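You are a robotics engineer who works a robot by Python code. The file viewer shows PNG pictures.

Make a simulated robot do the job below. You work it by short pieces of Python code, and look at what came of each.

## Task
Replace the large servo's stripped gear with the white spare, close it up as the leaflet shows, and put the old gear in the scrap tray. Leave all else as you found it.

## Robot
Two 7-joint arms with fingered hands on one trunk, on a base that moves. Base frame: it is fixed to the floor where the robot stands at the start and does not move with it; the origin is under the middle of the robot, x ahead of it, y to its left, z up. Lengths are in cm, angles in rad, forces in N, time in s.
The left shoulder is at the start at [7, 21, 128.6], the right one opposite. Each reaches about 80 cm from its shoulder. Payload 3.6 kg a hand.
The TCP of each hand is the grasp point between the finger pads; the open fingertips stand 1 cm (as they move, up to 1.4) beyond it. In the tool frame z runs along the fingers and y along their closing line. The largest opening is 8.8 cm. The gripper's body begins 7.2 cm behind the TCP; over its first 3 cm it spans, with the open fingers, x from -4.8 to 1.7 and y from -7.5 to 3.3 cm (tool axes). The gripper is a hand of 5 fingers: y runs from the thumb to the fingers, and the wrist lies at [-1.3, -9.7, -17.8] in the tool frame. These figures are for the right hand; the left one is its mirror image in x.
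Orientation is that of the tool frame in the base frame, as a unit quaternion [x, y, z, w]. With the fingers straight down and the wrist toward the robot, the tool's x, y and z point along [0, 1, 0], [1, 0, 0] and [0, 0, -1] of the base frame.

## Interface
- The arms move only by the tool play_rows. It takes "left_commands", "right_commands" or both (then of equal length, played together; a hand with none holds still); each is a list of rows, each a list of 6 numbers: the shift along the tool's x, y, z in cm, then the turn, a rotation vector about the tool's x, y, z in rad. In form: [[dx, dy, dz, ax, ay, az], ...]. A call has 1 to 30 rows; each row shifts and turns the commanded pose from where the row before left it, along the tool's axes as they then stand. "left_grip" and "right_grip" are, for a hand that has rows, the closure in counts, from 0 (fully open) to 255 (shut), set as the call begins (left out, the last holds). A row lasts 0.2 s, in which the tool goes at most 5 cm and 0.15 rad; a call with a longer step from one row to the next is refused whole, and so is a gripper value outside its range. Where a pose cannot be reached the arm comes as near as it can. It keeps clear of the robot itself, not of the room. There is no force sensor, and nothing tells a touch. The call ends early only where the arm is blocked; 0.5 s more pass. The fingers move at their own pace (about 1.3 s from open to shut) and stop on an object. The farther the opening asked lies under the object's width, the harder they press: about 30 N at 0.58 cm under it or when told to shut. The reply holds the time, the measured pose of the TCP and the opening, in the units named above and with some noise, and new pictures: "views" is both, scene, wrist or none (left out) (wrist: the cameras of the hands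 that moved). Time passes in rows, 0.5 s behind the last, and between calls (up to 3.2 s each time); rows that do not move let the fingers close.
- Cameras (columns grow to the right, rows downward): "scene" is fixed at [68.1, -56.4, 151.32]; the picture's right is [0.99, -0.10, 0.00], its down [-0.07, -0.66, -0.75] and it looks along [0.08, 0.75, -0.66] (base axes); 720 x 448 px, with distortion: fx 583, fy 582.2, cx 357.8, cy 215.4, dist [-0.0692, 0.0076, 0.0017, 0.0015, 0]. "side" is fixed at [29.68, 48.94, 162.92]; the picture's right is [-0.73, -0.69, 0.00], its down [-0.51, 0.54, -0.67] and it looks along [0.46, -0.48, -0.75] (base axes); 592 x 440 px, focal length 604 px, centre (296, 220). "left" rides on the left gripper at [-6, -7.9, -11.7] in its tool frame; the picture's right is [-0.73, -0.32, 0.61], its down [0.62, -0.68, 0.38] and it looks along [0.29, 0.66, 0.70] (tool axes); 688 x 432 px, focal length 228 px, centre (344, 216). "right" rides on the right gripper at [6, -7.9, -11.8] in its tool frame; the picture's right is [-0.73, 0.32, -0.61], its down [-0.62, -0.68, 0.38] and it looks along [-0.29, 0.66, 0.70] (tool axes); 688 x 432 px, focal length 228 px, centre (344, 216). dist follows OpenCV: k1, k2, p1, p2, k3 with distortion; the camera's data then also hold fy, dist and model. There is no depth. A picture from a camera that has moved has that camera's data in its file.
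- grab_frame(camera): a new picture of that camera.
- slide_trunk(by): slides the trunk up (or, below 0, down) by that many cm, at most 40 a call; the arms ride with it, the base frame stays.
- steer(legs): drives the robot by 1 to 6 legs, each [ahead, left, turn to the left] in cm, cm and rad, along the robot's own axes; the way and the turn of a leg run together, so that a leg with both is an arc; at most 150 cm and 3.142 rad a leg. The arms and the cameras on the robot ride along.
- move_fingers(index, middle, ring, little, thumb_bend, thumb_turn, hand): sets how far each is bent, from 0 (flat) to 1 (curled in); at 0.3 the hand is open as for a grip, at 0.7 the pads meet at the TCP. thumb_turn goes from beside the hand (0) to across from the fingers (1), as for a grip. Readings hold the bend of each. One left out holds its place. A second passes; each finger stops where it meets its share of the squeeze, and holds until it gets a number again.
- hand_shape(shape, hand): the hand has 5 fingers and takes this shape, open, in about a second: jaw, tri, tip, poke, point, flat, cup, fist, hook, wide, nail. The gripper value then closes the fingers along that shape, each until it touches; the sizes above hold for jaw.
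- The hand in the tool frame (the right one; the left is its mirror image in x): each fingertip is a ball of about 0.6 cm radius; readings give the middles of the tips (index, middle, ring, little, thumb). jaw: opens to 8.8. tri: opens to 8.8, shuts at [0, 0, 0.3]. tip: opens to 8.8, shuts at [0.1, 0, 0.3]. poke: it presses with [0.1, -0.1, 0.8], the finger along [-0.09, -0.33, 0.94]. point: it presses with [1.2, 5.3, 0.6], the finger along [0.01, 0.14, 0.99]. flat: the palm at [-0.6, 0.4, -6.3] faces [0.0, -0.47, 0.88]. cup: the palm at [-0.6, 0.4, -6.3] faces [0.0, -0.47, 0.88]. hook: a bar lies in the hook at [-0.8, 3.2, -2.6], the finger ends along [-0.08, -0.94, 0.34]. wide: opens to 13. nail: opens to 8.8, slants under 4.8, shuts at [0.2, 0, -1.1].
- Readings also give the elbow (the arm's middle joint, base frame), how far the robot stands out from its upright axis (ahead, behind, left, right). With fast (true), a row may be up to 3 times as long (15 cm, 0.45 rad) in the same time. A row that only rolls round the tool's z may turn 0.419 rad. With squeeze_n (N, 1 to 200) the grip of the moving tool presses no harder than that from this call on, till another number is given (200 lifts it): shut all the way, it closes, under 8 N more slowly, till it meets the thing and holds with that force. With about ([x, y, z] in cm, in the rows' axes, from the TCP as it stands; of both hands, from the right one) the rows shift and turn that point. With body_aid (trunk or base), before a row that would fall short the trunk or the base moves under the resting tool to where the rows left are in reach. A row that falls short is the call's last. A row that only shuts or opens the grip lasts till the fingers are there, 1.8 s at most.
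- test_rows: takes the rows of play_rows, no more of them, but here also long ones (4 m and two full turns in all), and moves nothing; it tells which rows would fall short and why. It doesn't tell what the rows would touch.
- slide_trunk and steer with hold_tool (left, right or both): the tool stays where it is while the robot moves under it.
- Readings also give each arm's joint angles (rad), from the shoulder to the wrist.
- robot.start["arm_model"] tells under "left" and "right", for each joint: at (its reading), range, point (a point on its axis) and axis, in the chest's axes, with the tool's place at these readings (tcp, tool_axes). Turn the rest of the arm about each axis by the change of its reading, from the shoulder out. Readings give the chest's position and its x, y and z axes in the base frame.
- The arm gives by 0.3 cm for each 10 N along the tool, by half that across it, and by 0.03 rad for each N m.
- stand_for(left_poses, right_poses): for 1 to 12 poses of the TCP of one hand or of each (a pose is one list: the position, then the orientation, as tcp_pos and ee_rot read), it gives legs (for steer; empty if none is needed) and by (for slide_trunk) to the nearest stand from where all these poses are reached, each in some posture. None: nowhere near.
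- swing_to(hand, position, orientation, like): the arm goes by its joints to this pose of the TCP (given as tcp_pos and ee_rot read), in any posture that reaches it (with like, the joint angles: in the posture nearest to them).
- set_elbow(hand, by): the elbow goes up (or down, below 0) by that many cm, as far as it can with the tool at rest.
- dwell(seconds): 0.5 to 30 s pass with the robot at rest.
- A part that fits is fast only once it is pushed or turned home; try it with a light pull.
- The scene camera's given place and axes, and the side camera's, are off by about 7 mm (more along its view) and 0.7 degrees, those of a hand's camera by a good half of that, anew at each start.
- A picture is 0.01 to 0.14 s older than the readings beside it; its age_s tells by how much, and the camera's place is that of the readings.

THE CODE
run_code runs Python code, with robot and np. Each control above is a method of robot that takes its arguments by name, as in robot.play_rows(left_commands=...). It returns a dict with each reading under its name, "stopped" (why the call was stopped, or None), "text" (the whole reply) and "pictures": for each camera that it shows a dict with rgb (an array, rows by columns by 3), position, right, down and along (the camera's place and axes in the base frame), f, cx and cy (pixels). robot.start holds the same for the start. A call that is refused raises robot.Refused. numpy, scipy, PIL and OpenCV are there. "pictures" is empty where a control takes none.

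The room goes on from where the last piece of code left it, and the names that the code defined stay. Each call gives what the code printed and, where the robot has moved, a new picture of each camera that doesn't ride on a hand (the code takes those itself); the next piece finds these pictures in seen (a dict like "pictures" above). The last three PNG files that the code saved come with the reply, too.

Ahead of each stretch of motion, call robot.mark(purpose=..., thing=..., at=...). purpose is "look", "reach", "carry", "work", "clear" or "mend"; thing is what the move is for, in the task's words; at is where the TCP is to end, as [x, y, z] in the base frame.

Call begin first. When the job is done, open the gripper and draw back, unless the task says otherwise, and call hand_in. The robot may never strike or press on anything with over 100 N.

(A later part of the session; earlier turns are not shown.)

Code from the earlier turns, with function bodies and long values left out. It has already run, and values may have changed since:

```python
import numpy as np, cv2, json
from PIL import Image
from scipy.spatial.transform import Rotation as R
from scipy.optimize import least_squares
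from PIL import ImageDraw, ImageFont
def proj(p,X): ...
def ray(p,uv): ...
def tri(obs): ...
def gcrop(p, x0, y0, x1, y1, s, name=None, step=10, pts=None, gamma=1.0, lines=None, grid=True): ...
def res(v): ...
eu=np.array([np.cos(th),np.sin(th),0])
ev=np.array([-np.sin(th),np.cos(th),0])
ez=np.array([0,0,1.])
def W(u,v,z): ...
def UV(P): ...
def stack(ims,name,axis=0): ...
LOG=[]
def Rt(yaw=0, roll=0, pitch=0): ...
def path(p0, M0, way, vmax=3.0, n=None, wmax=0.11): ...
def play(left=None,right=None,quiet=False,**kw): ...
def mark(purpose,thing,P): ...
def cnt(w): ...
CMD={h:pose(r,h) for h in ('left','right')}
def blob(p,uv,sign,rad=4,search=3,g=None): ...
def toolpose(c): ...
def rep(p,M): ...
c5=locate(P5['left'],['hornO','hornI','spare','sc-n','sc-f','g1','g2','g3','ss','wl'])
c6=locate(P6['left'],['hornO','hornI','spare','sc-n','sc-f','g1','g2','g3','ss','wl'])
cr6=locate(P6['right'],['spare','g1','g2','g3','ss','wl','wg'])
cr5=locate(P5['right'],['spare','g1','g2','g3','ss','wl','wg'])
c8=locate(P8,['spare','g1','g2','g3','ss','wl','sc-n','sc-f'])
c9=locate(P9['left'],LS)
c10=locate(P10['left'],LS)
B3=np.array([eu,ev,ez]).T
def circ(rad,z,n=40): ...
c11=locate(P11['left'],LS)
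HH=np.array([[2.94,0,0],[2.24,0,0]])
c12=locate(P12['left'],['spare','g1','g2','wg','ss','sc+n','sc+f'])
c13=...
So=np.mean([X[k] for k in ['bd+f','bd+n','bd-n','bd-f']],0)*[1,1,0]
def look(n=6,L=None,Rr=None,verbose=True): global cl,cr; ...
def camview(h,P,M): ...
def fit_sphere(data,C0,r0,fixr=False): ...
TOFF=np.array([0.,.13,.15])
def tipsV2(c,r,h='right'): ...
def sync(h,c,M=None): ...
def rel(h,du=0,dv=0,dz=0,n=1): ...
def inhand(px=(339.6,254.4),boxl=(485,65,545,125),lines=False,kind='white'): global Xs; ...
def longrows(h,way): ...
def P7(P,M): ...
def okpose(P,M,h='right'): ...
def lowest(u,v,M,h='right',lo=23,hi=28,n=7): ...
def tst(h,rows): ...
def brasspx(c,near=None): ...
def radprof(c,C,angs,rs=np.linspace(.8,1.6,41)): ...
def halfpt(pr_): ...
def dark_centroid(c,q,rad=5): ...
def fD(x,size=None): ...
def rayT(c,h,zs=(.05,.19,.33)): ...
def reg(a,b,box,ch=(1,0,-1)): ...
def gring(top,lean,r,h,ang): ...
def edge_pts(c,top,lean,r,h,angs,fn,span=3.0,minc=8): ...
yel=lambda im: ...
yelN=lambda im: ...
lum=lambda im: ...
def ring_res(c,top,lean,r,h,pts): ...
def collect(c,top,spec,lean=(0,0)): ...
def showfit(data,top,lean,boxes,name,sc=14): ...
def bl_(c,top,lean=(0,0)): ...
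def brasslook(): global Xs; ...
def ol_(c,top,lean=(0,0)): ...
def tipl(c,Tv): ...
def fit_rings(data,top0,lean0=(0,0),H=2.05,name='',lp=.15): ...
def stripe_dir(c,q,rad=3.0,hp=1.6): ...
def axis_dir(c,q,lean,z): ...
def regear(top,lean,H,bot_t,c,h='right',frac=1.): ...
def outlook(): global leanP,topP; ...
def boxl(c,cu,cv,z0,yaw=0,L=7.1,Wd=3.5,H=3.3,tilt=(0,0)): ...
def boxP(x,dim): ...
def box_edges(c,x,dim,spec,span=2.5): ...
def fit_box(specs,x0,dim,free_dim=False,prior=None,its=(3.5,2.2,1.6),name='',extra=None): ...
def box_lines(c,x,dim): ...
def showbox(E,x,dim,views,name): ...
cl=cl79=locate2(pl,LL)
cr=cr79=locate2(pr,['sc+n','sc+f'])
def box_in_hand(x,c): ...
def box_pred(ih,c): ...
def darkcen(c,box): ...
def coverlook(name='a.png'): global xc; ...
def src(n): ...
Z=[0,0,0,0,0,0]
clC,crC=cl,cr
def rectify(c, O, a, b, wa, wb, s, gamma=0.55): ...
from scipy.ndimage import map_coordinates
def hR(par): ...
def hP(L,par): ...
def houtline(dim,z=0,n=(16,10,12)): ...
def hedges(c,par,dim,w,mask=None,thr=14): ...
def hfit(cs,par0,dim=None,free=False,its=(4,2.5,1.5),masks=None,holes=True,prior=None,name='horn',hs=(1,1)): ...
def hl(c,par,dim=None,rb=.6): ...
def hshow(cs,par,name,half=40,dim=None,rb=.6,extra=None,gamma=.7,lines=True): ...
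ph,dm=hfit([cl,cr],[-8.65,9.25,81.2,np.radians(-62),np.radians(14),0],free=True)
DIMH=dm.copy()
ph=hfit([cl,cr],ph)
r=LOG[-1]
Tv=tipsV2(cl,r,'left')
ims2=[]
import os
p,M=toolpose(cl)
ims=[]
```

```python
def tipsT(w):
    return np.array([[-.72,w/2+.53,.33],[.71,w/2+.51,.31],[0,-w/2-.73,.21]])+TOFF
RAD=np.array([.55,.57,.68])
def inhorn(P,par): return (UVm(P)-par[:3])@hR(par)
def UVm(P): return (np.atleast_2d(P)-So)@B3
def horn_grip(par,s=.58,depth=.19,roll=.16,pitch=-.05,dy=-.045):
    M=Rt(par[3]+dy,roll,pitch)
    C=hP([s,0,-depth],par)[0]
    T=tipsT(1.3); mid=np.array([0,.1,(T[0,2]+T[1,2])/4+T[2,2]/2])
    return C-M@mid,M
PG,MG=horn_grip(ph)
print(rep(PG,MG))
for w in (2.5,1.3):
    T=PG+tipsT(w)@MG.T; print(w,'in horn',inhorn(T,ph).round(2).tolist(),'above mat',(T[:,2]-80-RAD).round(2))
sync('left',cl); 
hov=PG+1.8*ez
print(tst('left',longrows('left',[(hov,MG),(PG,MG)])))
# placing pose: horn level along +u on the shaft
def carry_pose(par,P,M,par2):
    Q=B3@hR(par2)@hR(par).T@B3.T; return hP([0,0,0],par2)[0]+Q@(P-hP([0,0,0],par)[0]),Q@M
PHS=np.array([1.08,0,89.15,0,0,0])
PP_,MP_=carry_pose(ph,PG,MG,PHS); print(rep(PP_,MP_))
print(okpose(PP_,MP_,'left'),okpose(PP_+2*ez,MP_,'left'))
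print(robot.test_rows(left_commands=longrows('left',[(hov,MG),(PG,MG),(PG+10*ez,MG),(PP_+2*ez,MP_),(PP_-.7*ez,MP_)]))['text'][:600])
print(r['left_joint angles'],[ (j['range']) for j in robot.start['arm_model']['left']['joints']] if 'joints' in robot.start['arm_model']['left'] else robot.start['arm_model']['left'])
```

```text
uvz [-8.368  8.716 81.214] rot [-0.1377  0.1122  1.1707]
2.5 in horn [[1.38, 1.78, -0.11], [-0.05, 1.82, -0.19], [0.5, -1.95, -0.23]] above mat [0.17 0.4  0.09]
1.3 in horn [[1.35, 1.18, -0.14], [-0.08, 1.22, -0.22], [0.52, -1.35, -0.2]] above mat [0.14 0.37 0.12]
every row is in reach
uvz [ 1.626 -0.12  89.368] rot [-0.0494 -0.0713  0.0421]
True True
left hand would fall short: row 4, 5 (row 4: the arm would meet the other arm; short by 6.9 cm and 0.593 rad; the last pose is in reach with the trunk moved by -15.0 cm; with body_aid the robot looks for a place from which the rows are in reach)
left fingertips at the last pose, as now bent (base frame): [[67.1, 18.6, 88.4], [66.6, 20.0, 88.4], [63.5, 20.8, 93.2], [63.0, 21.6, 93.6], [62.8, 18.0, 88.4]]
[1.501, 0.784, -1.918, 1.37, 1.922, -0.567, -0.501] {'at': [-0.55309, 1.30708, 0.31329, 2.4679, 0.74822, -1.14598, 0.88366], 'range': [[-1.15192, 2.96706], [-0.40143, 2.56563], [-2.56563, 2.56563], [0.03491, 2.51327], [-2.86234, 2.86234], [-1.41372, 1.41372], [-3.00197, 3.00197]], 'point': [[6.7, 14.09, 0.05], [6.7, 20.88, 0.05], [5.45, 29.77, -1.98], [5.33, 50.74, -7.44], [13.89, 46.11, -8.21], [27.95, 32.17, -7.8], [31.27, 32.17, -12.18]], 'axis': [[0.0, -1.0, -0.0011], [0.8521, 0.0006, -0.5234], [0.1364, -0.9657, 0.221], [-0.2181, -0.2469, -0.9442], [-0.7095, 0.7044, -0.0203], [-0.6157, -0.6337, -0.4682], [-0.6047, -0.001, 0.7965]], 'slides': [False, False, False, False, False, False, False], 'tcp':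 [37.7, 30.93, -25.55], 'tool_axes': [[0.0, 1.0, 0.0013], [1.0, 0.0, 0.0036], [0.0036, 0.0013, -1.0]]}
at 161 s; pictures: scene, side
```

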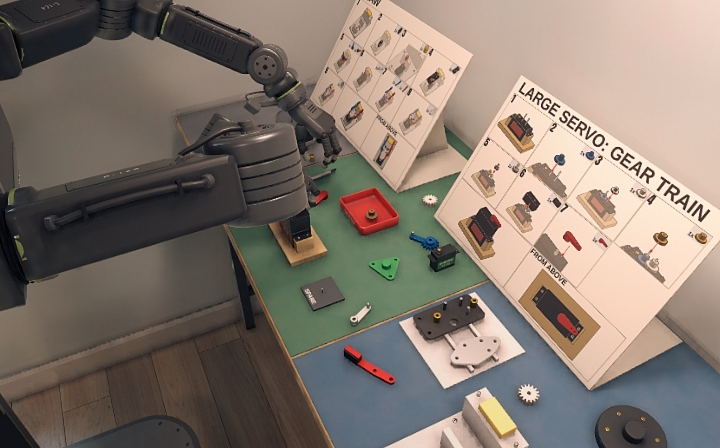

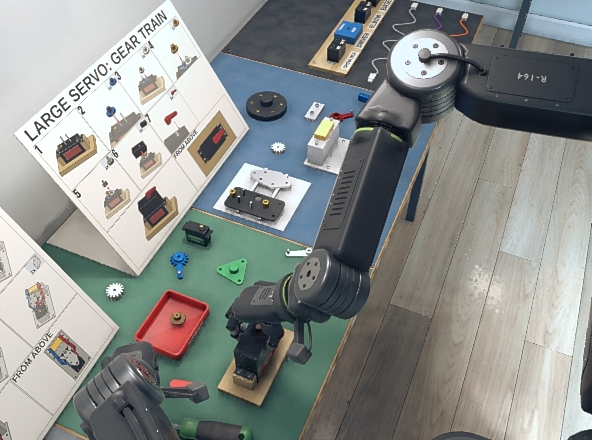

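```python
print(UV(camview('left',PG,MG)['position']).round(1))
hov=PG+1.6*ez
rowsL=path(*CMD['left'],[(hov+np.array([0,0,1.8])-.8*eu,Rt(-1.09,.12,-.04)),(hov,MG)],n=9)
pR,MR=CMD['right']
rowsR=[Z]*4+path(pR,MR,[(pR+3.3*ez,MR)],n=5)
print(tst('left',rowsL))
mark('reach','red horn',hov)
r=play(left=rowsL,right=rowsR,left_grip=cnt(2.5),right_grip=cnt(5.0))
look(14,Rr=['sc+n','sc+f','wl'])
ph1=hfit([cl,cr],ph)
Tv=tipsV2(cl,r,'left'); print(inhorn(Tv[[0,1,4]],ph1).round(2))
hshow([cl,cr],ph1,'a.png',half=50,extra=[tipl(cl,Tv),tipl(cr,Tv)],rb=.755)
stack([gcrop(cl,0,0,688,432,1.4,step=50),gcrop(cr,0,0,688,432,1.4,step=50)],'b.png',1)
```

```text
[-13.6  -2.5  91.7]
every row is in reach
t 163.8 trunk [20.14, -3.86, 118.59]
left uvz [-8.28  8.59 82.89] err [ 0.09 -0.12  0.08] rot err [-0.001 -0.003  0.001] w 2.39 tips [[-0.68, 1.76, 0.34], [0.76, 1.72, 0.27], [-0.01, -1.92, 0.34]] q [ 1.35  0.74 -1.82  1.38  1.9  -0.5  -0.85]
right uvz [-0.04  0.01 90.8 ] err [-0.    0.02  0.08] rot err [-0.005 -0.002 -0.001] w 5.07 tips [[0.78, 3.16, 0.44], [-0.75, 3.02, 0.45], [0.04, -3.16, 0.26]] q [ 1.66  0.06 -1.99  1.7  -2.26  1.27 -1.26]
loc left d [ 0.016 -0.01   0.11   0.001 -0.    -0.002] edges 66 rms 0.19 {'bp': [0.0, 0.4], 'sc+n': [0.9, -0.3], 'sc+f': [0.2, 1.1]}
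   tool uvz [-8.27   8.556 82.878] rot [-0.1359  0.1092  1.1746]
loc right d [ 0.075 -0.013  0.059  0.    -0.001 -0.001] edges 65 rms 0.18 {'sc+n': [0.1, 0.0], 'sc+f': [-0.5, -0.3], 'wl': [-0.1, 0.1]}
   tool uvz [-0.003 -0.122 90.777] rot [-0.0408 -0.0004  0.0038]
horn [-8.471  9.326 81.1  ] yaw,pitch,roll [-65.4  12.5  -0.8] sd [0.02  0.02  0.046] [0.7 1.2 1. ] n [32, 36] 4 rms 0.69 dim [0.755 0.483 3.008] bore [-8.59   9.546 79.977]
[[ 1.14  1.73  1.59]
 [-0.3   1.73  1.57]
 [ 0.37 -1.92  1.29]]
at 164 s; pictures: scene, side, a.png, b.png
```

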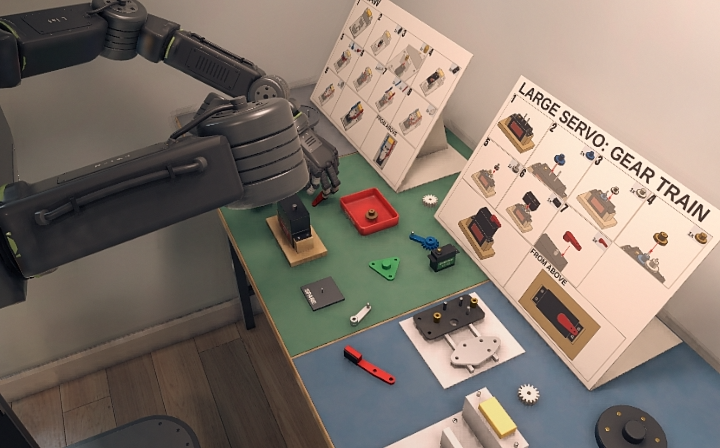

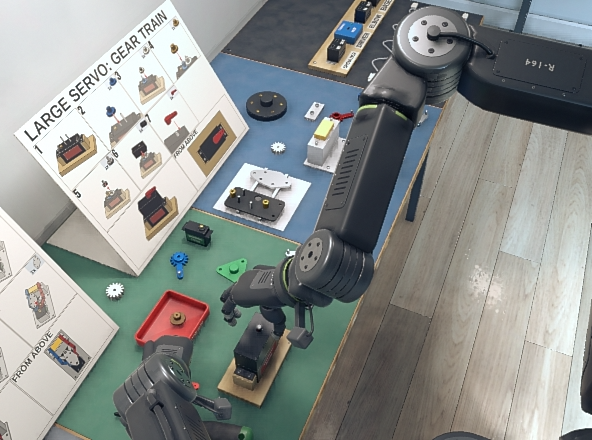

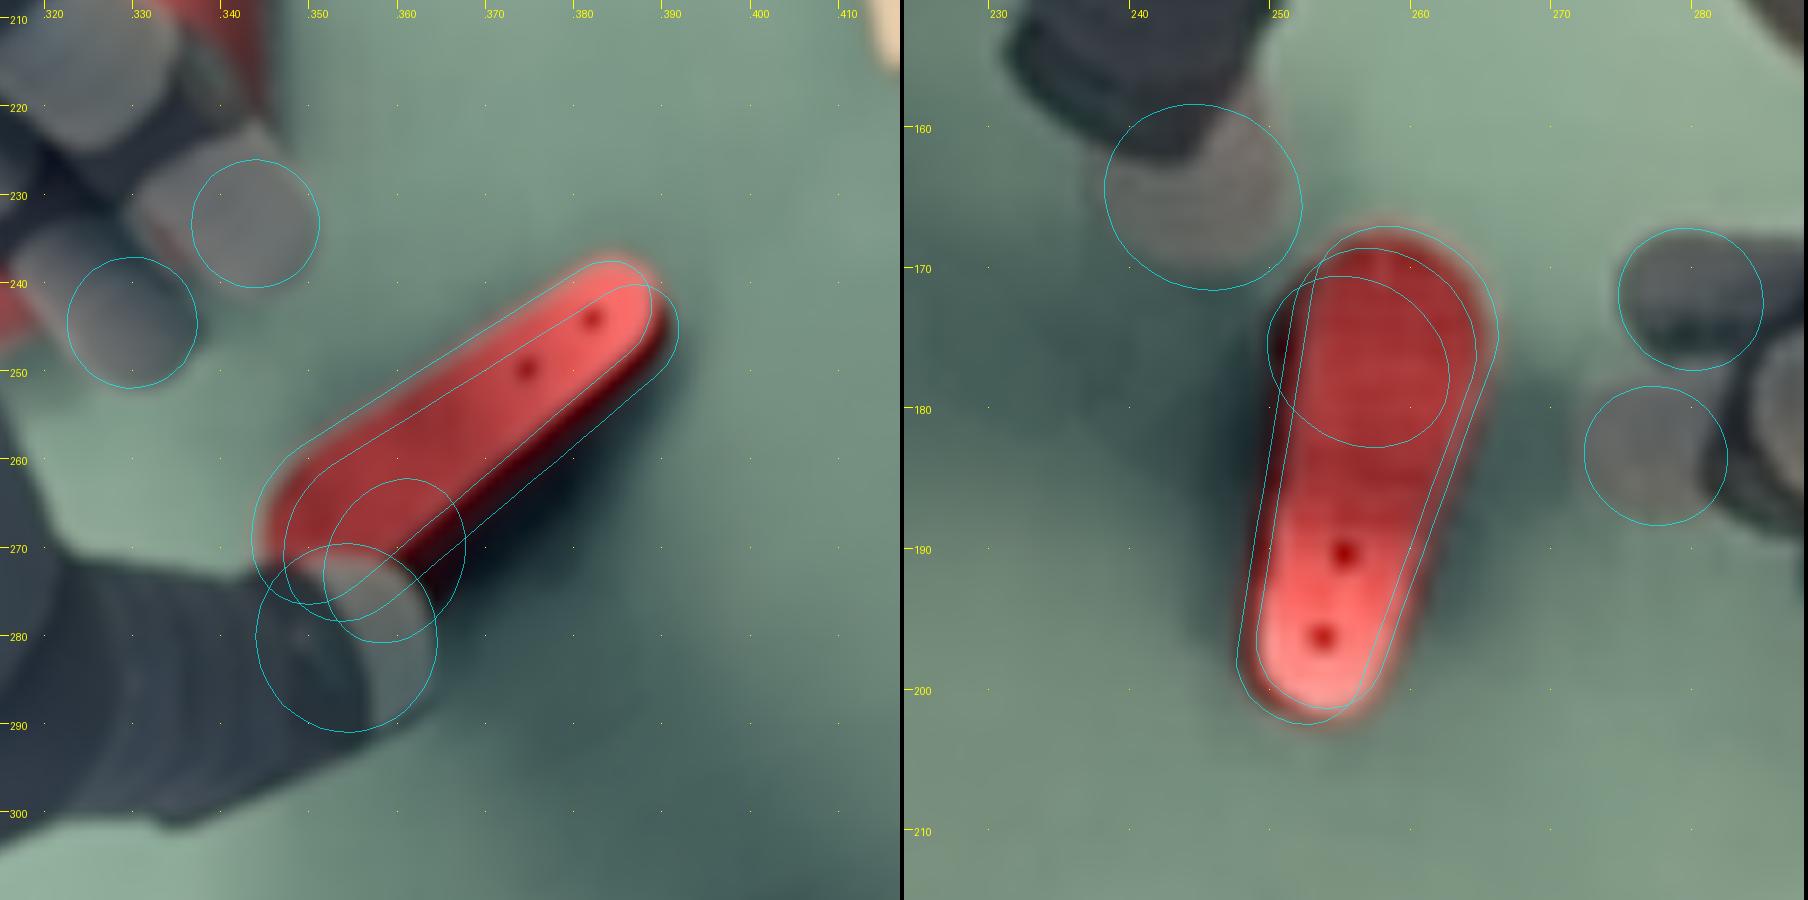

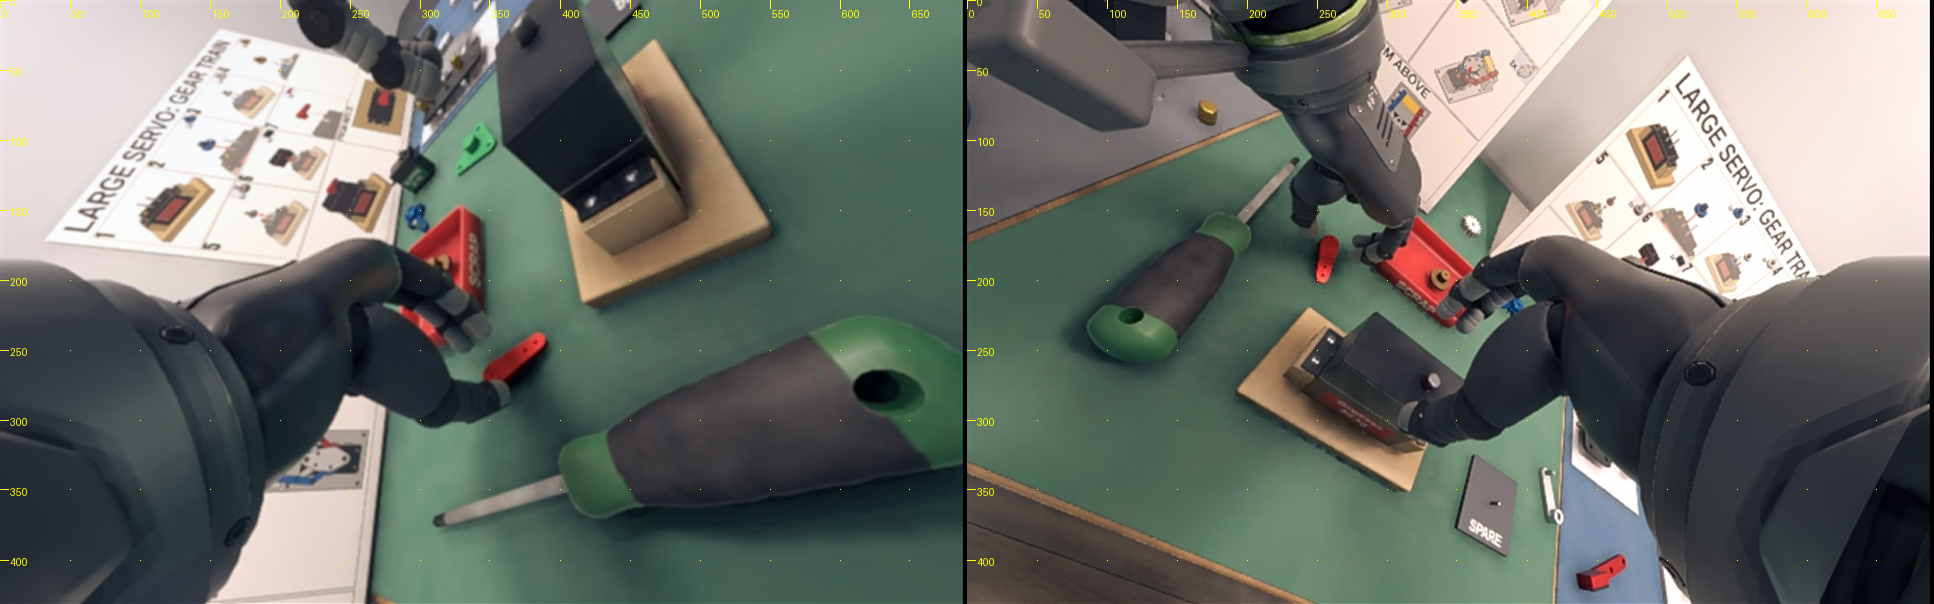

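```python
def hedges(c,par,dim,w,mask=None,thr=14):
    P,N=houtline(dim); q=proj(c,hP(P,par)); q2=proj(c,hP(P+.05*np.c_[-N[:,1],N[:,0],N[:,2]],par)); t=q2-q; t/=np.linalg.norm(t,axis=1)[:,None]
    n=np.c_[t[:,1],-t[:,0]]; o=proj(c,hP(P+.05*N,par))-q; n*=np.sign((n*o).sum(1))[:,None]
    im=c['rgbf']; K=im[...,0]-.55*im[...,1]-.3*im[...,2]; out=[]; s=np.arange(-w-1,w+1.01,.25)
    for i in range(len(P)):
        if mask is not None and not mask(P[i]): continue
        pts=q[i]+s[:,None]*n[i]
        if pts.min()<1 or pts[:,0].max()>686 or pts[:,1].max()>430: continue
        pr=np.mean([map_coordinates(K,(pts+k*t[i])[:,::-1].T,order=3,prefilter=False) for k in(-.7,0,.7)],0)
        g=-(pr[4:]-pr[:-4]); sg=s[2:-2]; j=g[2:-2].argmax()+2
        if g[j]<thr or j in(2,len(g)-3): continue
        pin=q[i]+(sg[j]-2)*n[i]; col=im[int(round(pin[1])),int(round(pin[0]))]
        if col[0]<1.35*col[1]: continue
        d=(g[j-1]-g[j+1])/(2*(g[j-1]-2*g[j]+g[j+1]))*.25
        out.append((i,q[i]+(sg[j]+d)*n[i],n[i]))
    return out
thm=lambda P:not(P[1]<0 and P[0]<.9) and not (P[0]<-.6 and P[1]<.2)
phA,dA=hfit([clC,crC],ph,free=True)
phB,dB=hfit([cl,cr],ph,free=True,masks=[thm,None])
clH,crH=cl,cr
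sync('left',cl)
mark('reach','red horn',PG)
r=play(left=path(*CMD['left'],[(PG-.02*ez,MG)],n=3))
look(14,Rr=['sc+n','sc+f','wl'])
ph1=hfit([cl,cr],ph,dim=dA,masks=[thm,None])
Tv=tipsV2(cl,r,'left'); print(inhorn(Tv[[0,1,4]],ph).round(2),(Tv[[0,1,4],2]-80-RAD).round(2))
hshow([cl,cr],ph,'a.png',half=50,extra=[tipl(cl,Tv),tipl(cr,Tv)],rb=.755)
```

```text
horn [-8.516  9.307 81.09 ] yaw,pitch,roll [-64.7  12.8   4.3] sd [0.012 0.017 0.028] [0.4 0.7 2.8] n [48, 48] 4 rms 0.45 dim [0.737 0.49  3.013] bore [-8.547  9.573 79.971]
horn [-8.489  9.349 81.024] yaw,pitch,roll [-65.4  11.   -2.8] sd [0.014 0.022 0.03 ] [0.5 0.7 2.1] n [36, 48] 4 rms 0.66 dim [0.742 0.498 3.029] bore [-8.631  9.526 79.897]
t 164.7 trunk [20.16, -3.87, 118.6]
left uvz [-8.5   8.78 81.14] err [-0.13  0.06 -0.05] rot err [-0.    -0.005  0.003] w 2.39 tips [[-0.68, 1.76, 0.34], [0.76, 1.72, 0.27], [-0.01, -1.92, 0.34]] q [ 1.3   0.71 -1.79  1.32  1.92 -0.5  -0.92]
right uvz [-0.04  0.01 90.79] err [-0.    0.02  0.07] rot err [-0.005 -0.002 -0.001] w 5.07 tips [[0.78, 3.16, 0.44], [-0.75, 3.02, 0.45], [0.04, -3.16, 0.26]] q [ 1.66  0.06 -1.99  1.7  -2.26  1.27 -1.26]
loc left d [-0.073 -0.07   0.052 -0.     0.001 -0.001] edges 66 rms 0.18 {'bp': [-0.1, 0.3], 'sc+n': [1.0, 0.2], 'sc+f': [0.5, 1.2]}
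   tool uvz [-8.434  8.815 81.227] rot [-0.1368  0.1091  1.1755]
loc right d [ 0.059 -0.038  0.039  0.    -0.001 -0.   ] edges 66 rms 0.19 {'sc+n': [-0.7, -0.4], 'sc+f': [-0.5, -0.2], 'wl': [-0.1, 0.1]}
   tool uvz [-0.028 -0.129 90.788] rot [-0.0403 -0.0008  0.0031]
horn [-8.474  9.312 81.077] yaw,pitch,roll [-65.5  11.6  -1.5] sd [0.012 0.014 0.019] [0.4 0.5 1. ] n [36, 48] 4 rms 0.72 dim [0.737 0.49  3.013] bore [-8.596  9.51  79.951]
[[ 1.23  1.74 -0.14]
 [-0.21  1.77 -0.17]
 [ 0.4  -1.9  -0.38]] [ 0.18  0.45 -0.03]
at 165 s; pictures: scene, side, a.png
```

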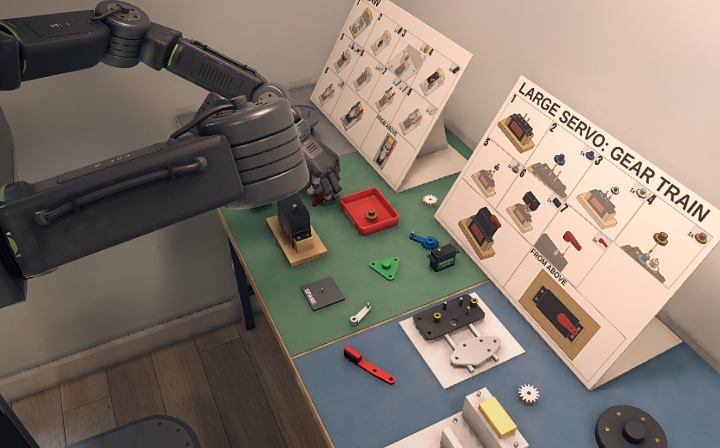

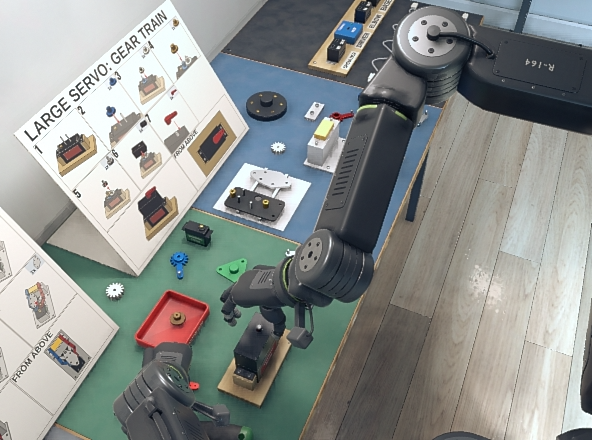

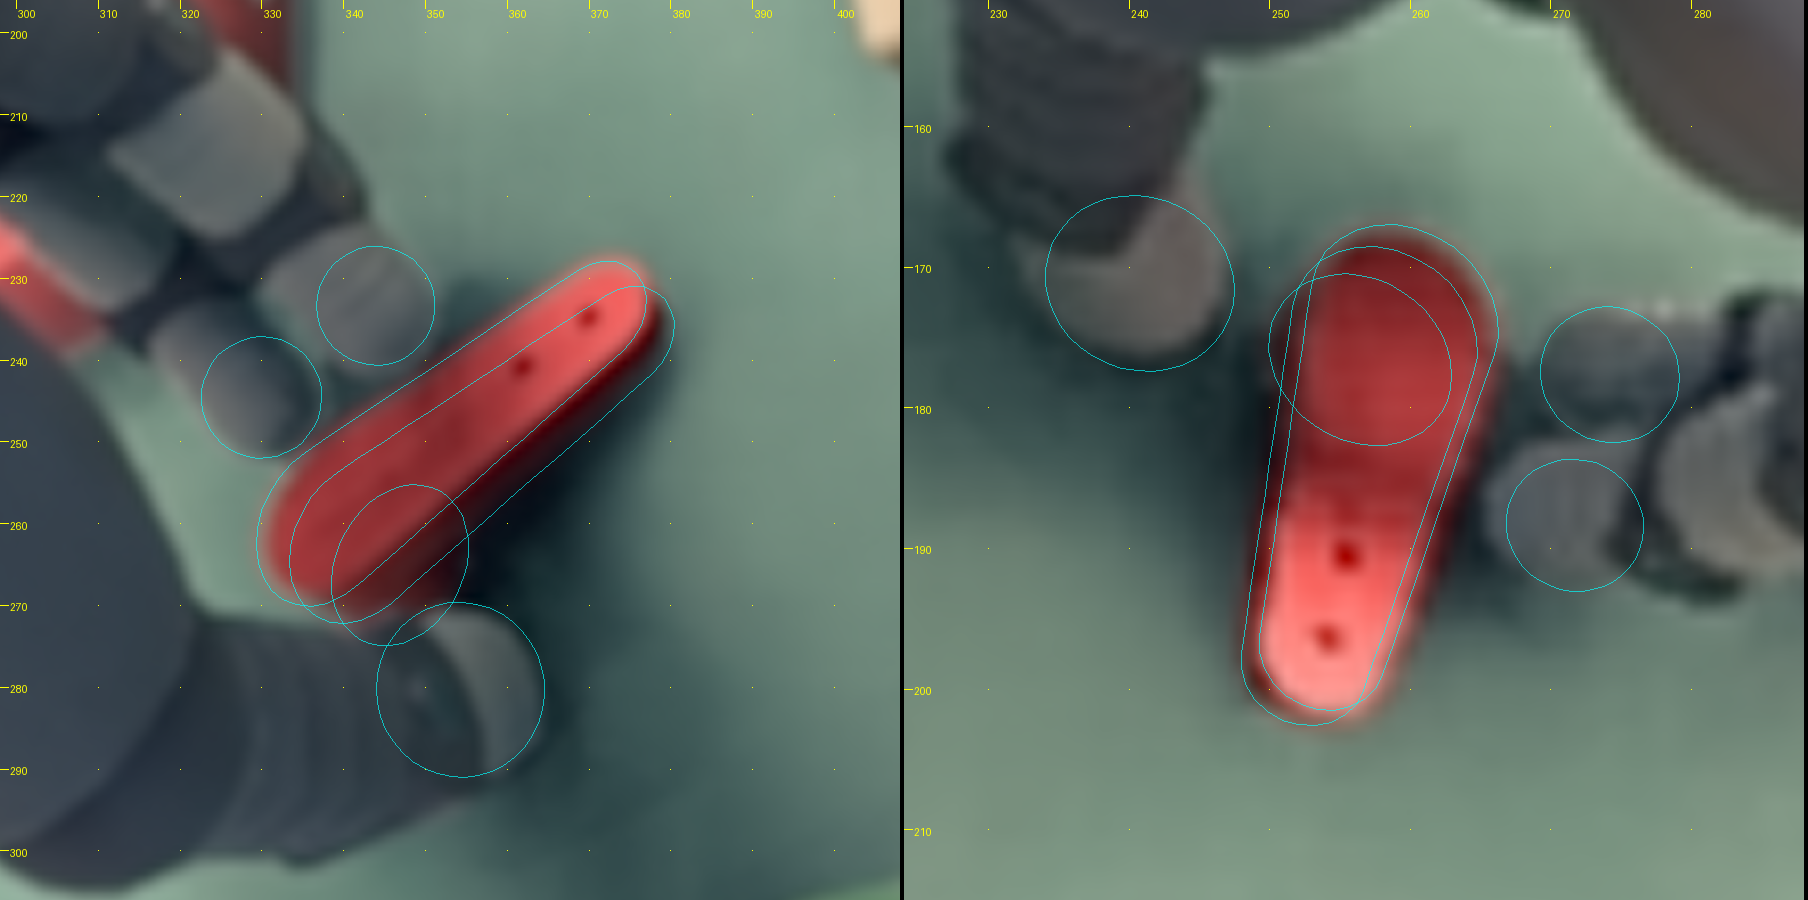

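```python
stack([gcrop(cl,312,218,372,298,11,gamma=.45,step=5),gcrop(cr,226,155,290,205,16,gamma=.45,step=5)],'a.png',1)
hh=[tri([(cl,blob(cl,proj(cl,hP(HH[i],ph1))[0],-1,search=2)[0]),(cr,blob(cr,proj(cr,hP(HH[i],ph1))[0],-1,search=2)[0])]) for i in (0,1)]
for h_ in hh: print(UV(h_[0]).round(3),h_[1],inhorn(h_[0],ph).round(2))
```

```text
[-7.282  6.7   80.509] [-0.2  0.1 -0.2  0.3] [[ 2.93 -0.01  0.05]]
[-7.596  7.294 80.704] [-0.3  0.1 -0.2  0.4] [[ 2.24 -0.04  0.09]]
at 165 s; pictures: a.png
```

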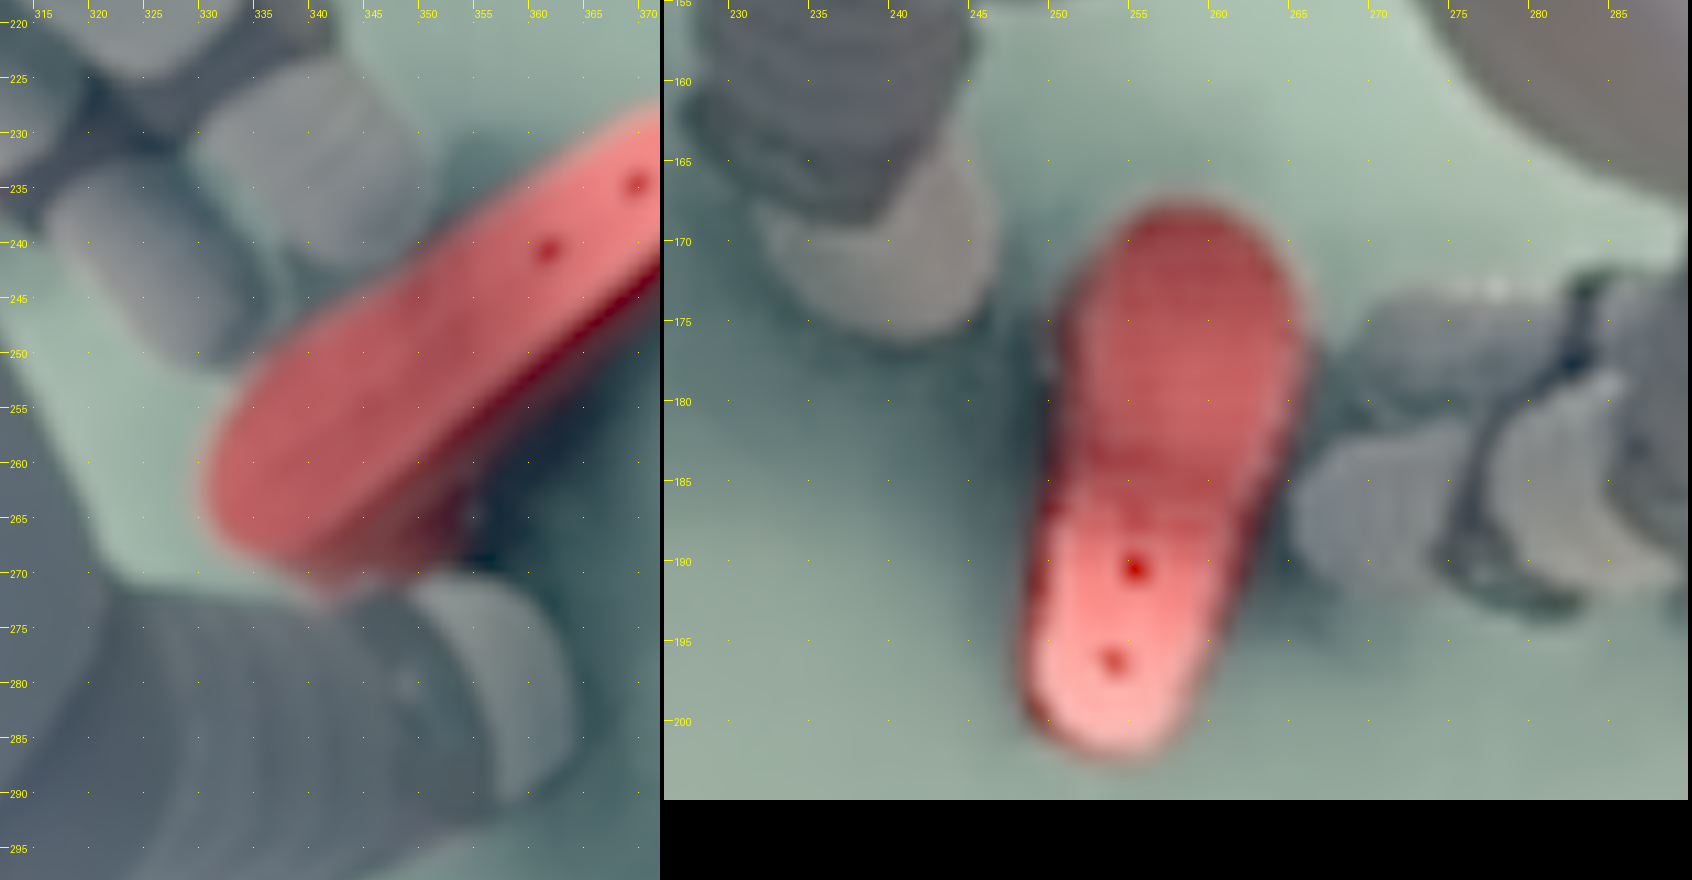

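```python
D={'index':([(cl,[(338,239.5),(341,241.7),(345,242),(349,239.7),(351.5,235),(351,230),(348.5,226.5)]),(cr,[(269.5,182.4),(266.5,184.2),(265.3,187.5),(266.3,190),(269,191.8),(272,192)])],Tv[0],.57),
'middle':([(cl,[(323,247),(326,250.5),(330,252.2),(335.5,249),(336.8,245),(335.5,241)]),(cr,[(275,173.1),(271.5,173.6),(269.2,176.3)])],Tv[1],.57),
'thumb':([(cl,[(354,270.3),(358,271.2),(361.5,274.5),(364.3,281),(364,286),(361.5,289.5)]),(cr,[(246.8,170),(246,173),(244.3,175.5),(241,176.4),(237.5,175.8),(234.5,173.8)])],Tv[4],.68)}
for k,(d,C0,r0) in D.items():
    x,s=fit_sphere(d,C0,r0); print(k,inhorn(x[:3],ph).round(2),'r',x[3].round(2),'above mat',(x[2]-80-x[3]).round(2),s.round(3),'vs model',(x[:3]-C0).round(2))
```

```text
index [[1.26 1.53 0.1 ]] r 0.6 above mat 0.35 0.03 vs model [-0.21  0.09  0.22]
middle [[-0.23  1.72 -0.16]] r 0.53 above mat 0.5 0.013 vs model [-0.02  0.04  0.01]
thumb [[ 0.38 -2.06 -0.19]] r 0.71 above mat 0.13 0.013 vs model [-0.14  0.1   0.19]
at 165 s; pictures: none, as the robot has not moved
```

```python
p,M=CMD['left']
M2=M@R.from_rotvec([.035,.05,0]).as_matrix()
c0=np.array([0,0,.4])
P2=p+M@c0-M2@c0-.09*ez+.04*M[:,1]
r=play(left=path(p,M,[(P2,M2)],n=1))
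look(14,Rr=['sc+n','sc+f','wl'])
Tv=tipsV2(cl,r,'left'); print(inhorn(Tv[[0,1,4]],ph).round(2),(Tv[[0,1,4],2]-80-RAD).round(2))
stack([gcrop(cl,312,218,372,298,11,gamma=.45,step=5,lines=tipl(cl,Tv)),gcrop(cr,226,155,290,205,16,gamma=.45,step=5,lines=tipl(cr,Tv))],'a.png',1)
```

```text
t 165.3 trunk [20.18, -4.02, 118.68]
left uvz [-8.5   8.7  80.96] err [-0.19 -0.02 -0.14] rot err [-0.005 -0.005 -0.003] w 2.47 tips [[-0.68, 1.76, 0.34], [0.76, 1.72, 0.27], [-0.01, -1.92, 0.34]] q [ 1.37  0.7  -1.92  1.36  1.84 -0.41 -0.79]
right uvz [ 0.01 -0.01 90.79] err [0.05 0.   0.07] rot err [-0.005 -0.002 -0.001] w 5.07 tips [[0.78, 3.16, 0.44], [-0.75, 3.02, 0.45], [0.04, -3.16, 0.26]] q [ 1.66  0.06 -2.    1.7  -2.26  1.27 -1.26]
loc left d [ 0.097 -0.081 -0.004 -0.    -0.001  0.   ] edges 51 rms 0.15 {'bp': [0.0, 0.4], 'sc+n': [1.3, -0.3], 'sc+f': [0.4, 2.0]}
   tool uvz [-8.373  8.769 81.106] rot [-0.1381  0.1707  1.1638]
loc right d [ 0.072 -0.056 -0.046 -0.    -0.001  0.001] edges 65 rms 0.17 {'sc+n': [-0.7, -0.4], 'sc+f': [-0.5, -0.1], 'wl': [-0.1, -0.0]}
   tool uvz [ 0.022 -0.152 90.784] rot [-0.0398 -0.0004  0.003 ]
[[ 1.29  1.77 -0.33]
 [-0.15  1.79 -0.3 ]
 [ 0.47 -1.88 -0.42]] [-0.03  0.32 -0.09]
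at 165 s; pictures: scene, side, a.png
```

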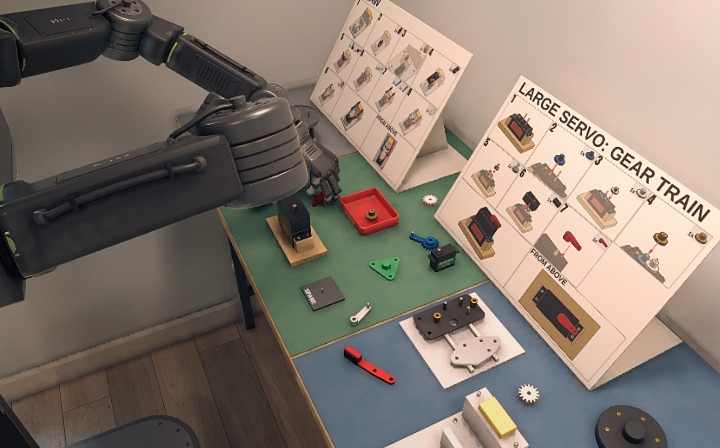

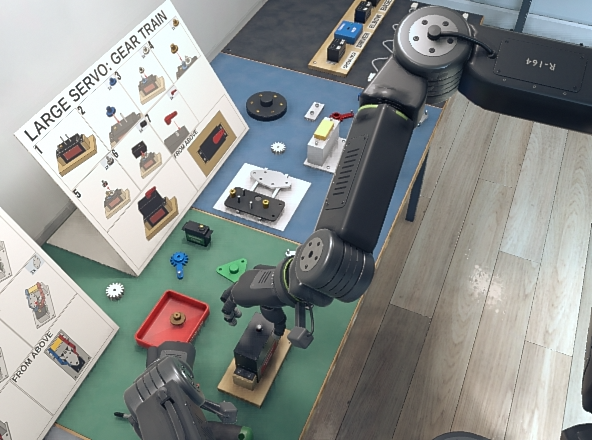

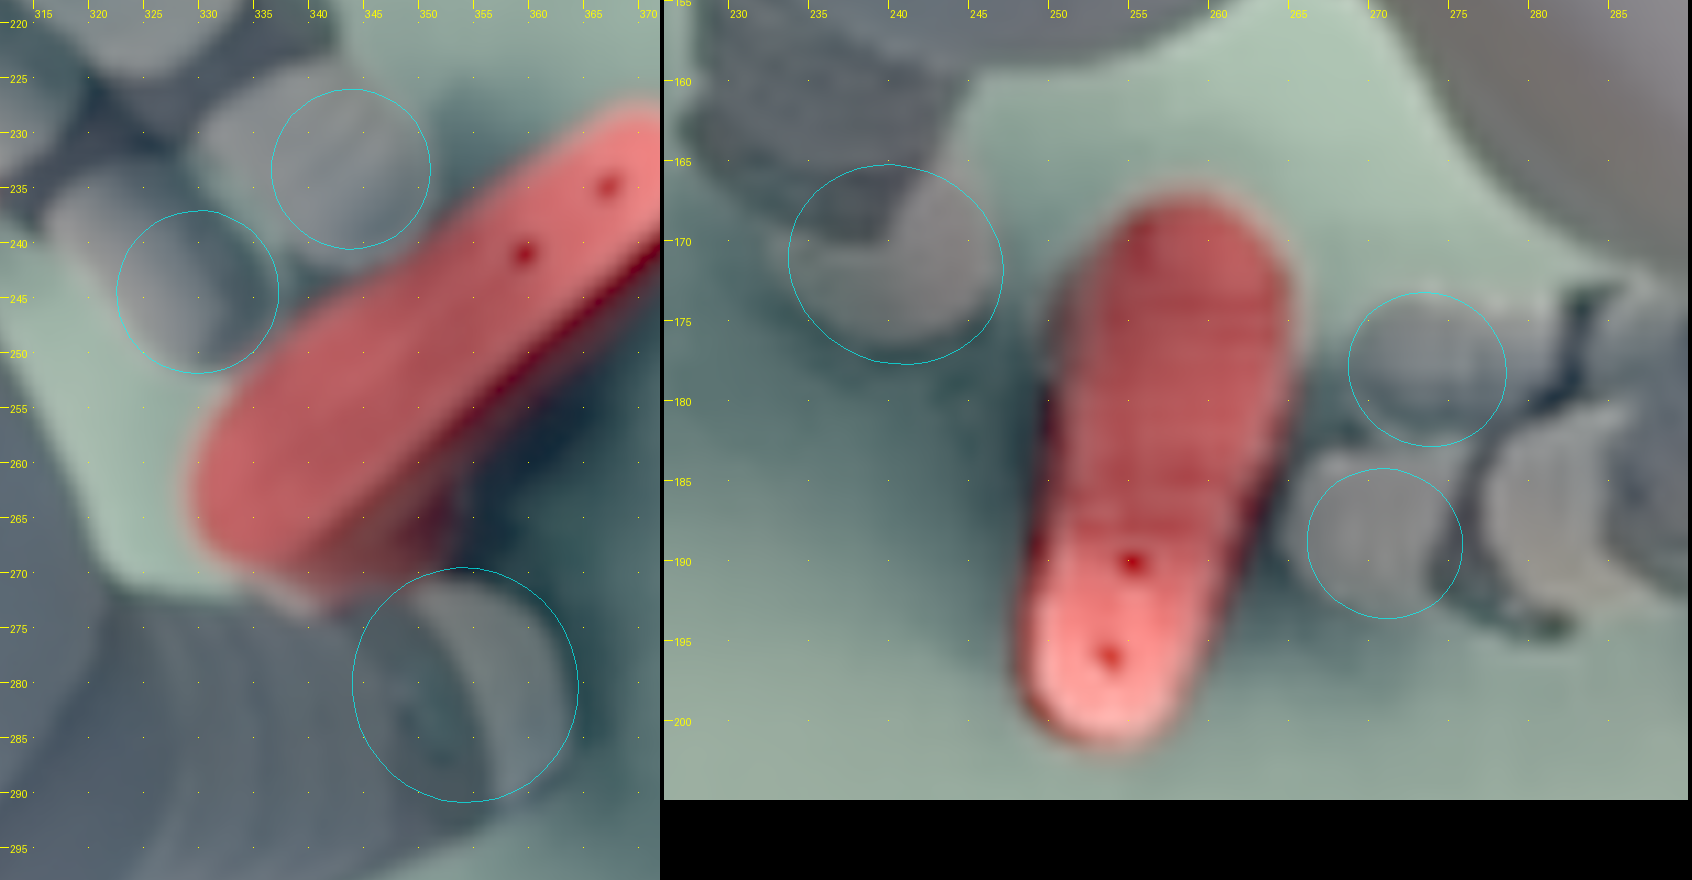

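```python
mark('reach','red horn',CMD['left'][0])
r=play(left=[Z],left_grip=250,squeeze_n=2)
look(14,Rr=['sc+n','sc+f','wl'])
ph2=hfit([cl,cr],ph1,dim=dA,masks=[thm,None])
Tv=tipsV2(cl,r,'left'); print(inhorn(Tv[[0,1,4]],ph2).round(2),(Tv[[0,1,4],2]-80-RAD).round(2))
stack([gcrop(cl,312,218,382,298,11,gamma=.45,step=5,lines=tipl(cl,Tv)),gcrop(cr,226,155,290,205,16,gamma=.45,step=5,lines=tipl(cr,Tv))],'a.png',1)
```

```text
t 166.2 trunk [20.17, -4.03, 118.68]
left uvz [-8.37  8.77 81.24] err [-0.06  0.05  0.14] rot err [-0.007 -0.004 -0.003] w 0.97 tips [[-0.72, 1.19, 0.36], [0.85, 1.08, 0.39], [-0.07, -1.48, 0.26]] q [ 1.37  0.7  -1.92  1.36  1.84 -0.41 -0.79]
right uvz [ 0.03 -0.11 90.73] err [ 0.06 -0.1   0.01] rot err [-0.005 -0.002 -0.001] w 5.07 tips [[0.78, 3.16, 0.44], [-0.75, 3.02, 0.45], [0.04, -3.16, 0.26]] q [ 1.66  0.06 -2.    1.7  -2.26  1.27 -1.26]
loc left d [ 0.065 -0.103 -0.007  0.     0.     0.   ] edges 51 rms 0.17 {'bp': [-0.1, 0.3], 'sc+n': [0.8, -0.3], 'sc+f': [0.9, 1.0]}
   tool uvz [-8.237  8.809 81.219] rot [-0.1413  0.1684  1.1627]
loc right d [ 0.078 -0.052 -0.013 -0.    -0.001  0.001] edges 65 rms 0.19 {'sc+n': [-0.8, -0.4], 'sc+f': [-0.3, -0.0], 'wl': [-0.1, -0.1]}
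   tool uvz [ 0.045 -0.142 90.785] rot [-0.0401 -0.      0.0034]
horn [-8.544  9.336 81.03 ] yaw,pitch,roll [-60.   11.2   0.9] sd [0.016 0.018 0.025] [0.5 0.6 1. ] n [34, 44] 4 rms 0.92 dim [0.737 0.49  3.013] bore [-8.641  9.538 79.902]
[[ 1.43  1.25 -0.17]
 [-0.15  1.32 -0.19]
 [ 0.47 -1.33 -0.15]] [0.05 0.32 0.09]
at 166 s; pictures: scene, side, a.png
```

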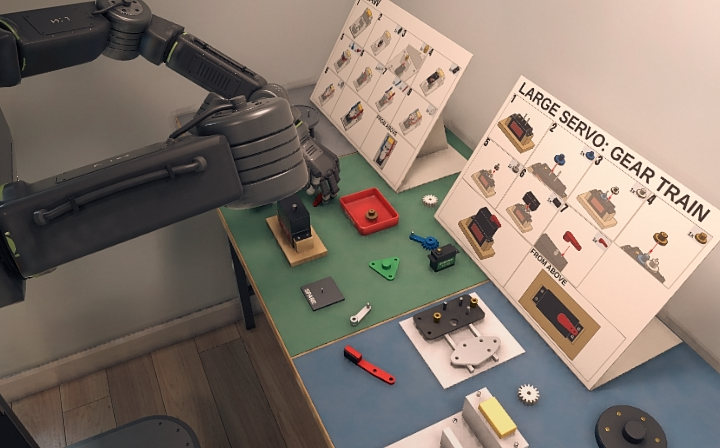

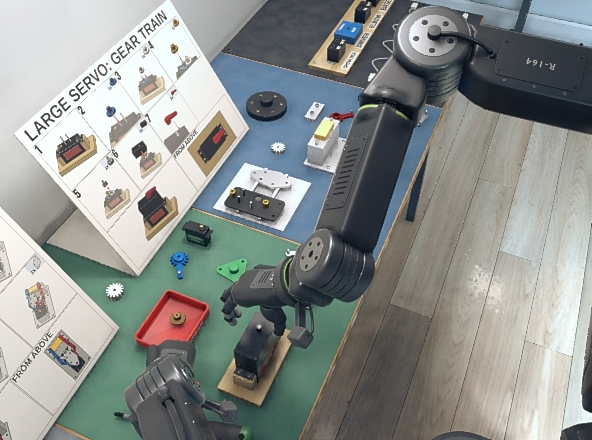

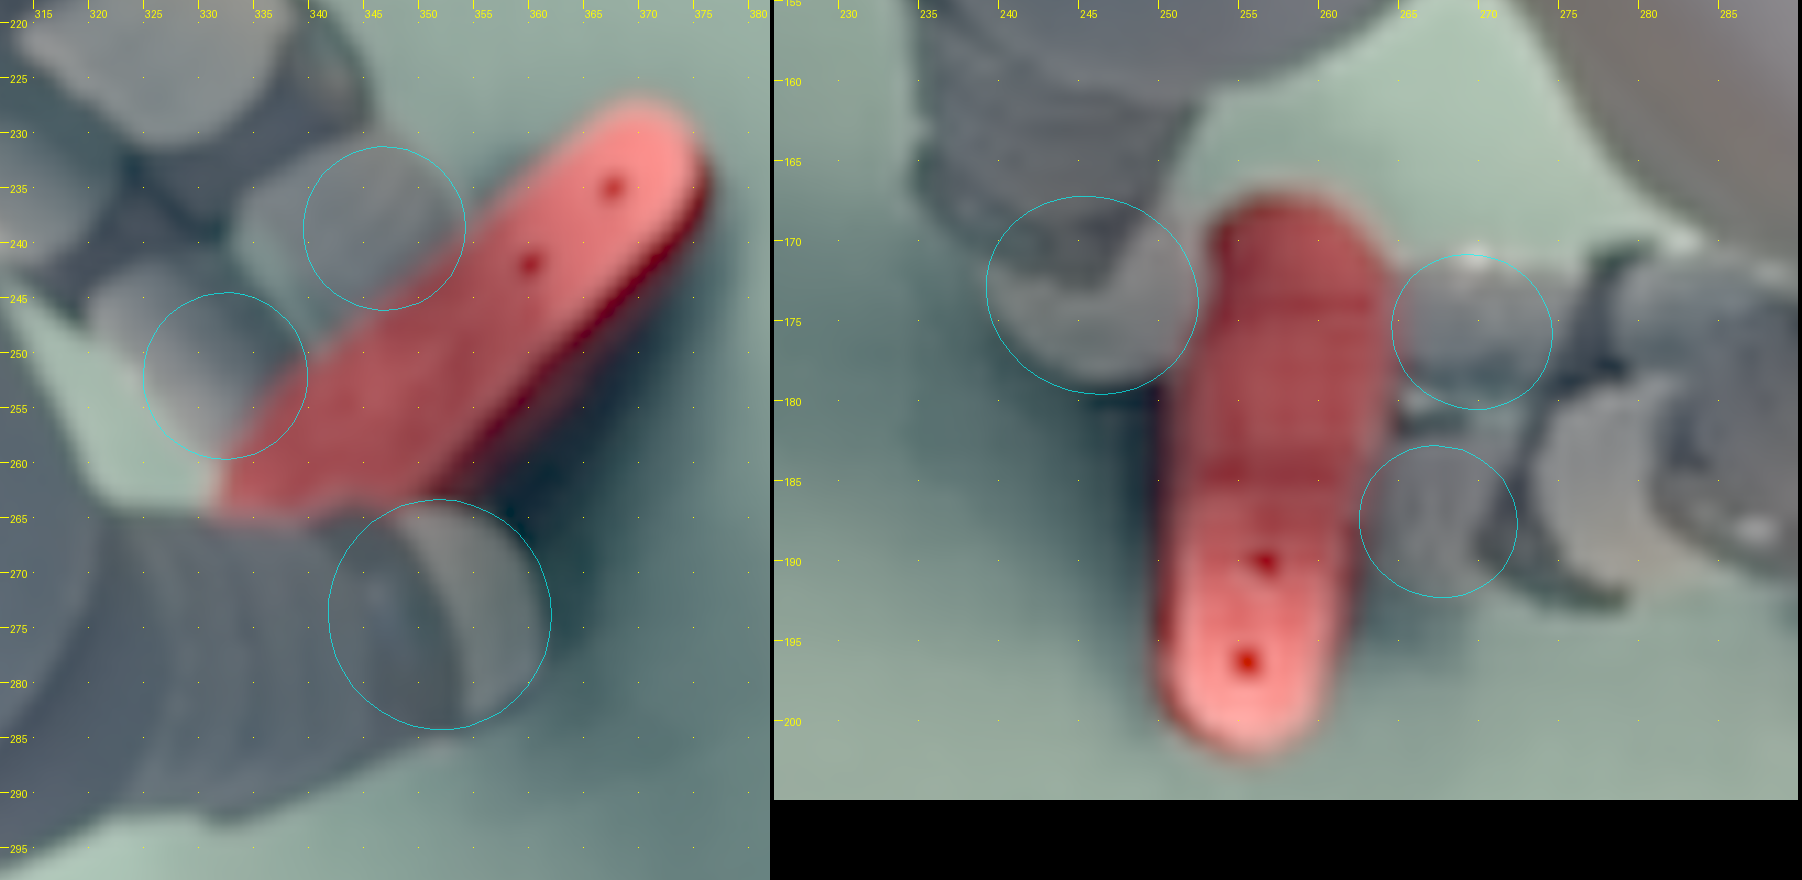

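```python
def hpar(P,Rm):
    return np.r_[UV(P),R.from_matrix(B3.T@Rm).as_euler('ZYX')]
def h_in(par,c):
    p,M=toolpose(c); return M.T@(hP([0,0,0],par)[0]-p),M.T@B3@hR(par)
def h_pred(ih,c):
    p,M=toolpose(c); return hpar(p+M@ih[0],M@ih[1])
HIH=h_in(ph2,cl); clG,crG=cl,cr
mark('carry','red horn',W(1.6,-.1,91))
r=play(left=rel('left',0,0,.6,1)+rel('left',0,0,1.8,2))
look(14,Rr=['sc+n','sc+f','wl'])
pp=h_pred(HIH,cl); print('pred',pp[:3].round(2),np.degrees(pp[3:]).round(1))
ph3=hfit([cl,cr],pp,dim=dA,masks=[thm,None])
Tv=tipsV2(cl,r,'left'); print(inhorn(Tv[[0,1,4]],ph3).round(2))
hshow([cl,cr],ph3,'a.png',half=42,dim=dA,extra=[tipl(cl,Tv),tipl(cr,Tv)],rb=.75,gamma=.55)
```

```text
t 167.3 trunk [20.14, -3.92, 118.68]
left uvz [-8.65  8.68 83.29] err [-0.34 -0.03 -0.21] rot err [-0.003 -0.004 -0.003] w 1.05 tips [[-0.67, 1.09, 0.32], [0.72, 1.02, 0.45], [0.01, -1.32, 0.31]] q [ 1.43  0.73 -1.93  1.42  1.8  -0.44 -0.73]
right uvz [-0.11 -0.11 90.72] err [-0.07 -0.09  0.  ] rot err [-0.005 -0.002 -0.001] w 5.07 tips [[0.78, 3.16, 0.44], [-0.75, 3.02, 0.45], [0.04, -3.16, 0.26]] q [ 1.66  0.06 -2.    1.7  -2.26  1.27 -1.26]
loc left d [ 0.172  0.046  0.049  0.001  0.    -0.001] edges 56 rms 0.17 {'bp': [-0.2, 0.1], 'sc+n': [0.8, -0.3], 'sc+f': [0.3, 0.6]}
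   tool uvz [-8.425  8.764 83.291] rot [-0.1365  0.1723  1.1649]
loc right d [ 0.013  0.042  0.104  0.     0.    -0.001] edges 65 rms 0.18 {'sc+n': [0.2, 0.2], 'sc+f': [-0.5, -0.3], 'wl': [-0.2, -0.0]}
   tool uvz [-0.008 -0.12  90.809] rot [-0.0389 -0.0003  0.0026]
pred [-8.73  9.29 83.1 ] [-60.1  11.3   0.6]
horn [-8.704  9.267 83.132] yaw,pitch,roll [-62.5   7.9   1.5] sd [0.016 0.018 0.025] [0.5 0.5 1.5] n [31, 44] 4 rms 0.87 dim [0.737 0.49  3.013] bore [-8.751  9.422 81.993]
[[ 1.28  1.19 -0.27]
 [-0.12  1.23 -0.31]
 [ 0.42 -1.16 -0.22]]
at 167 s; pictures: scene, side, a.png
```

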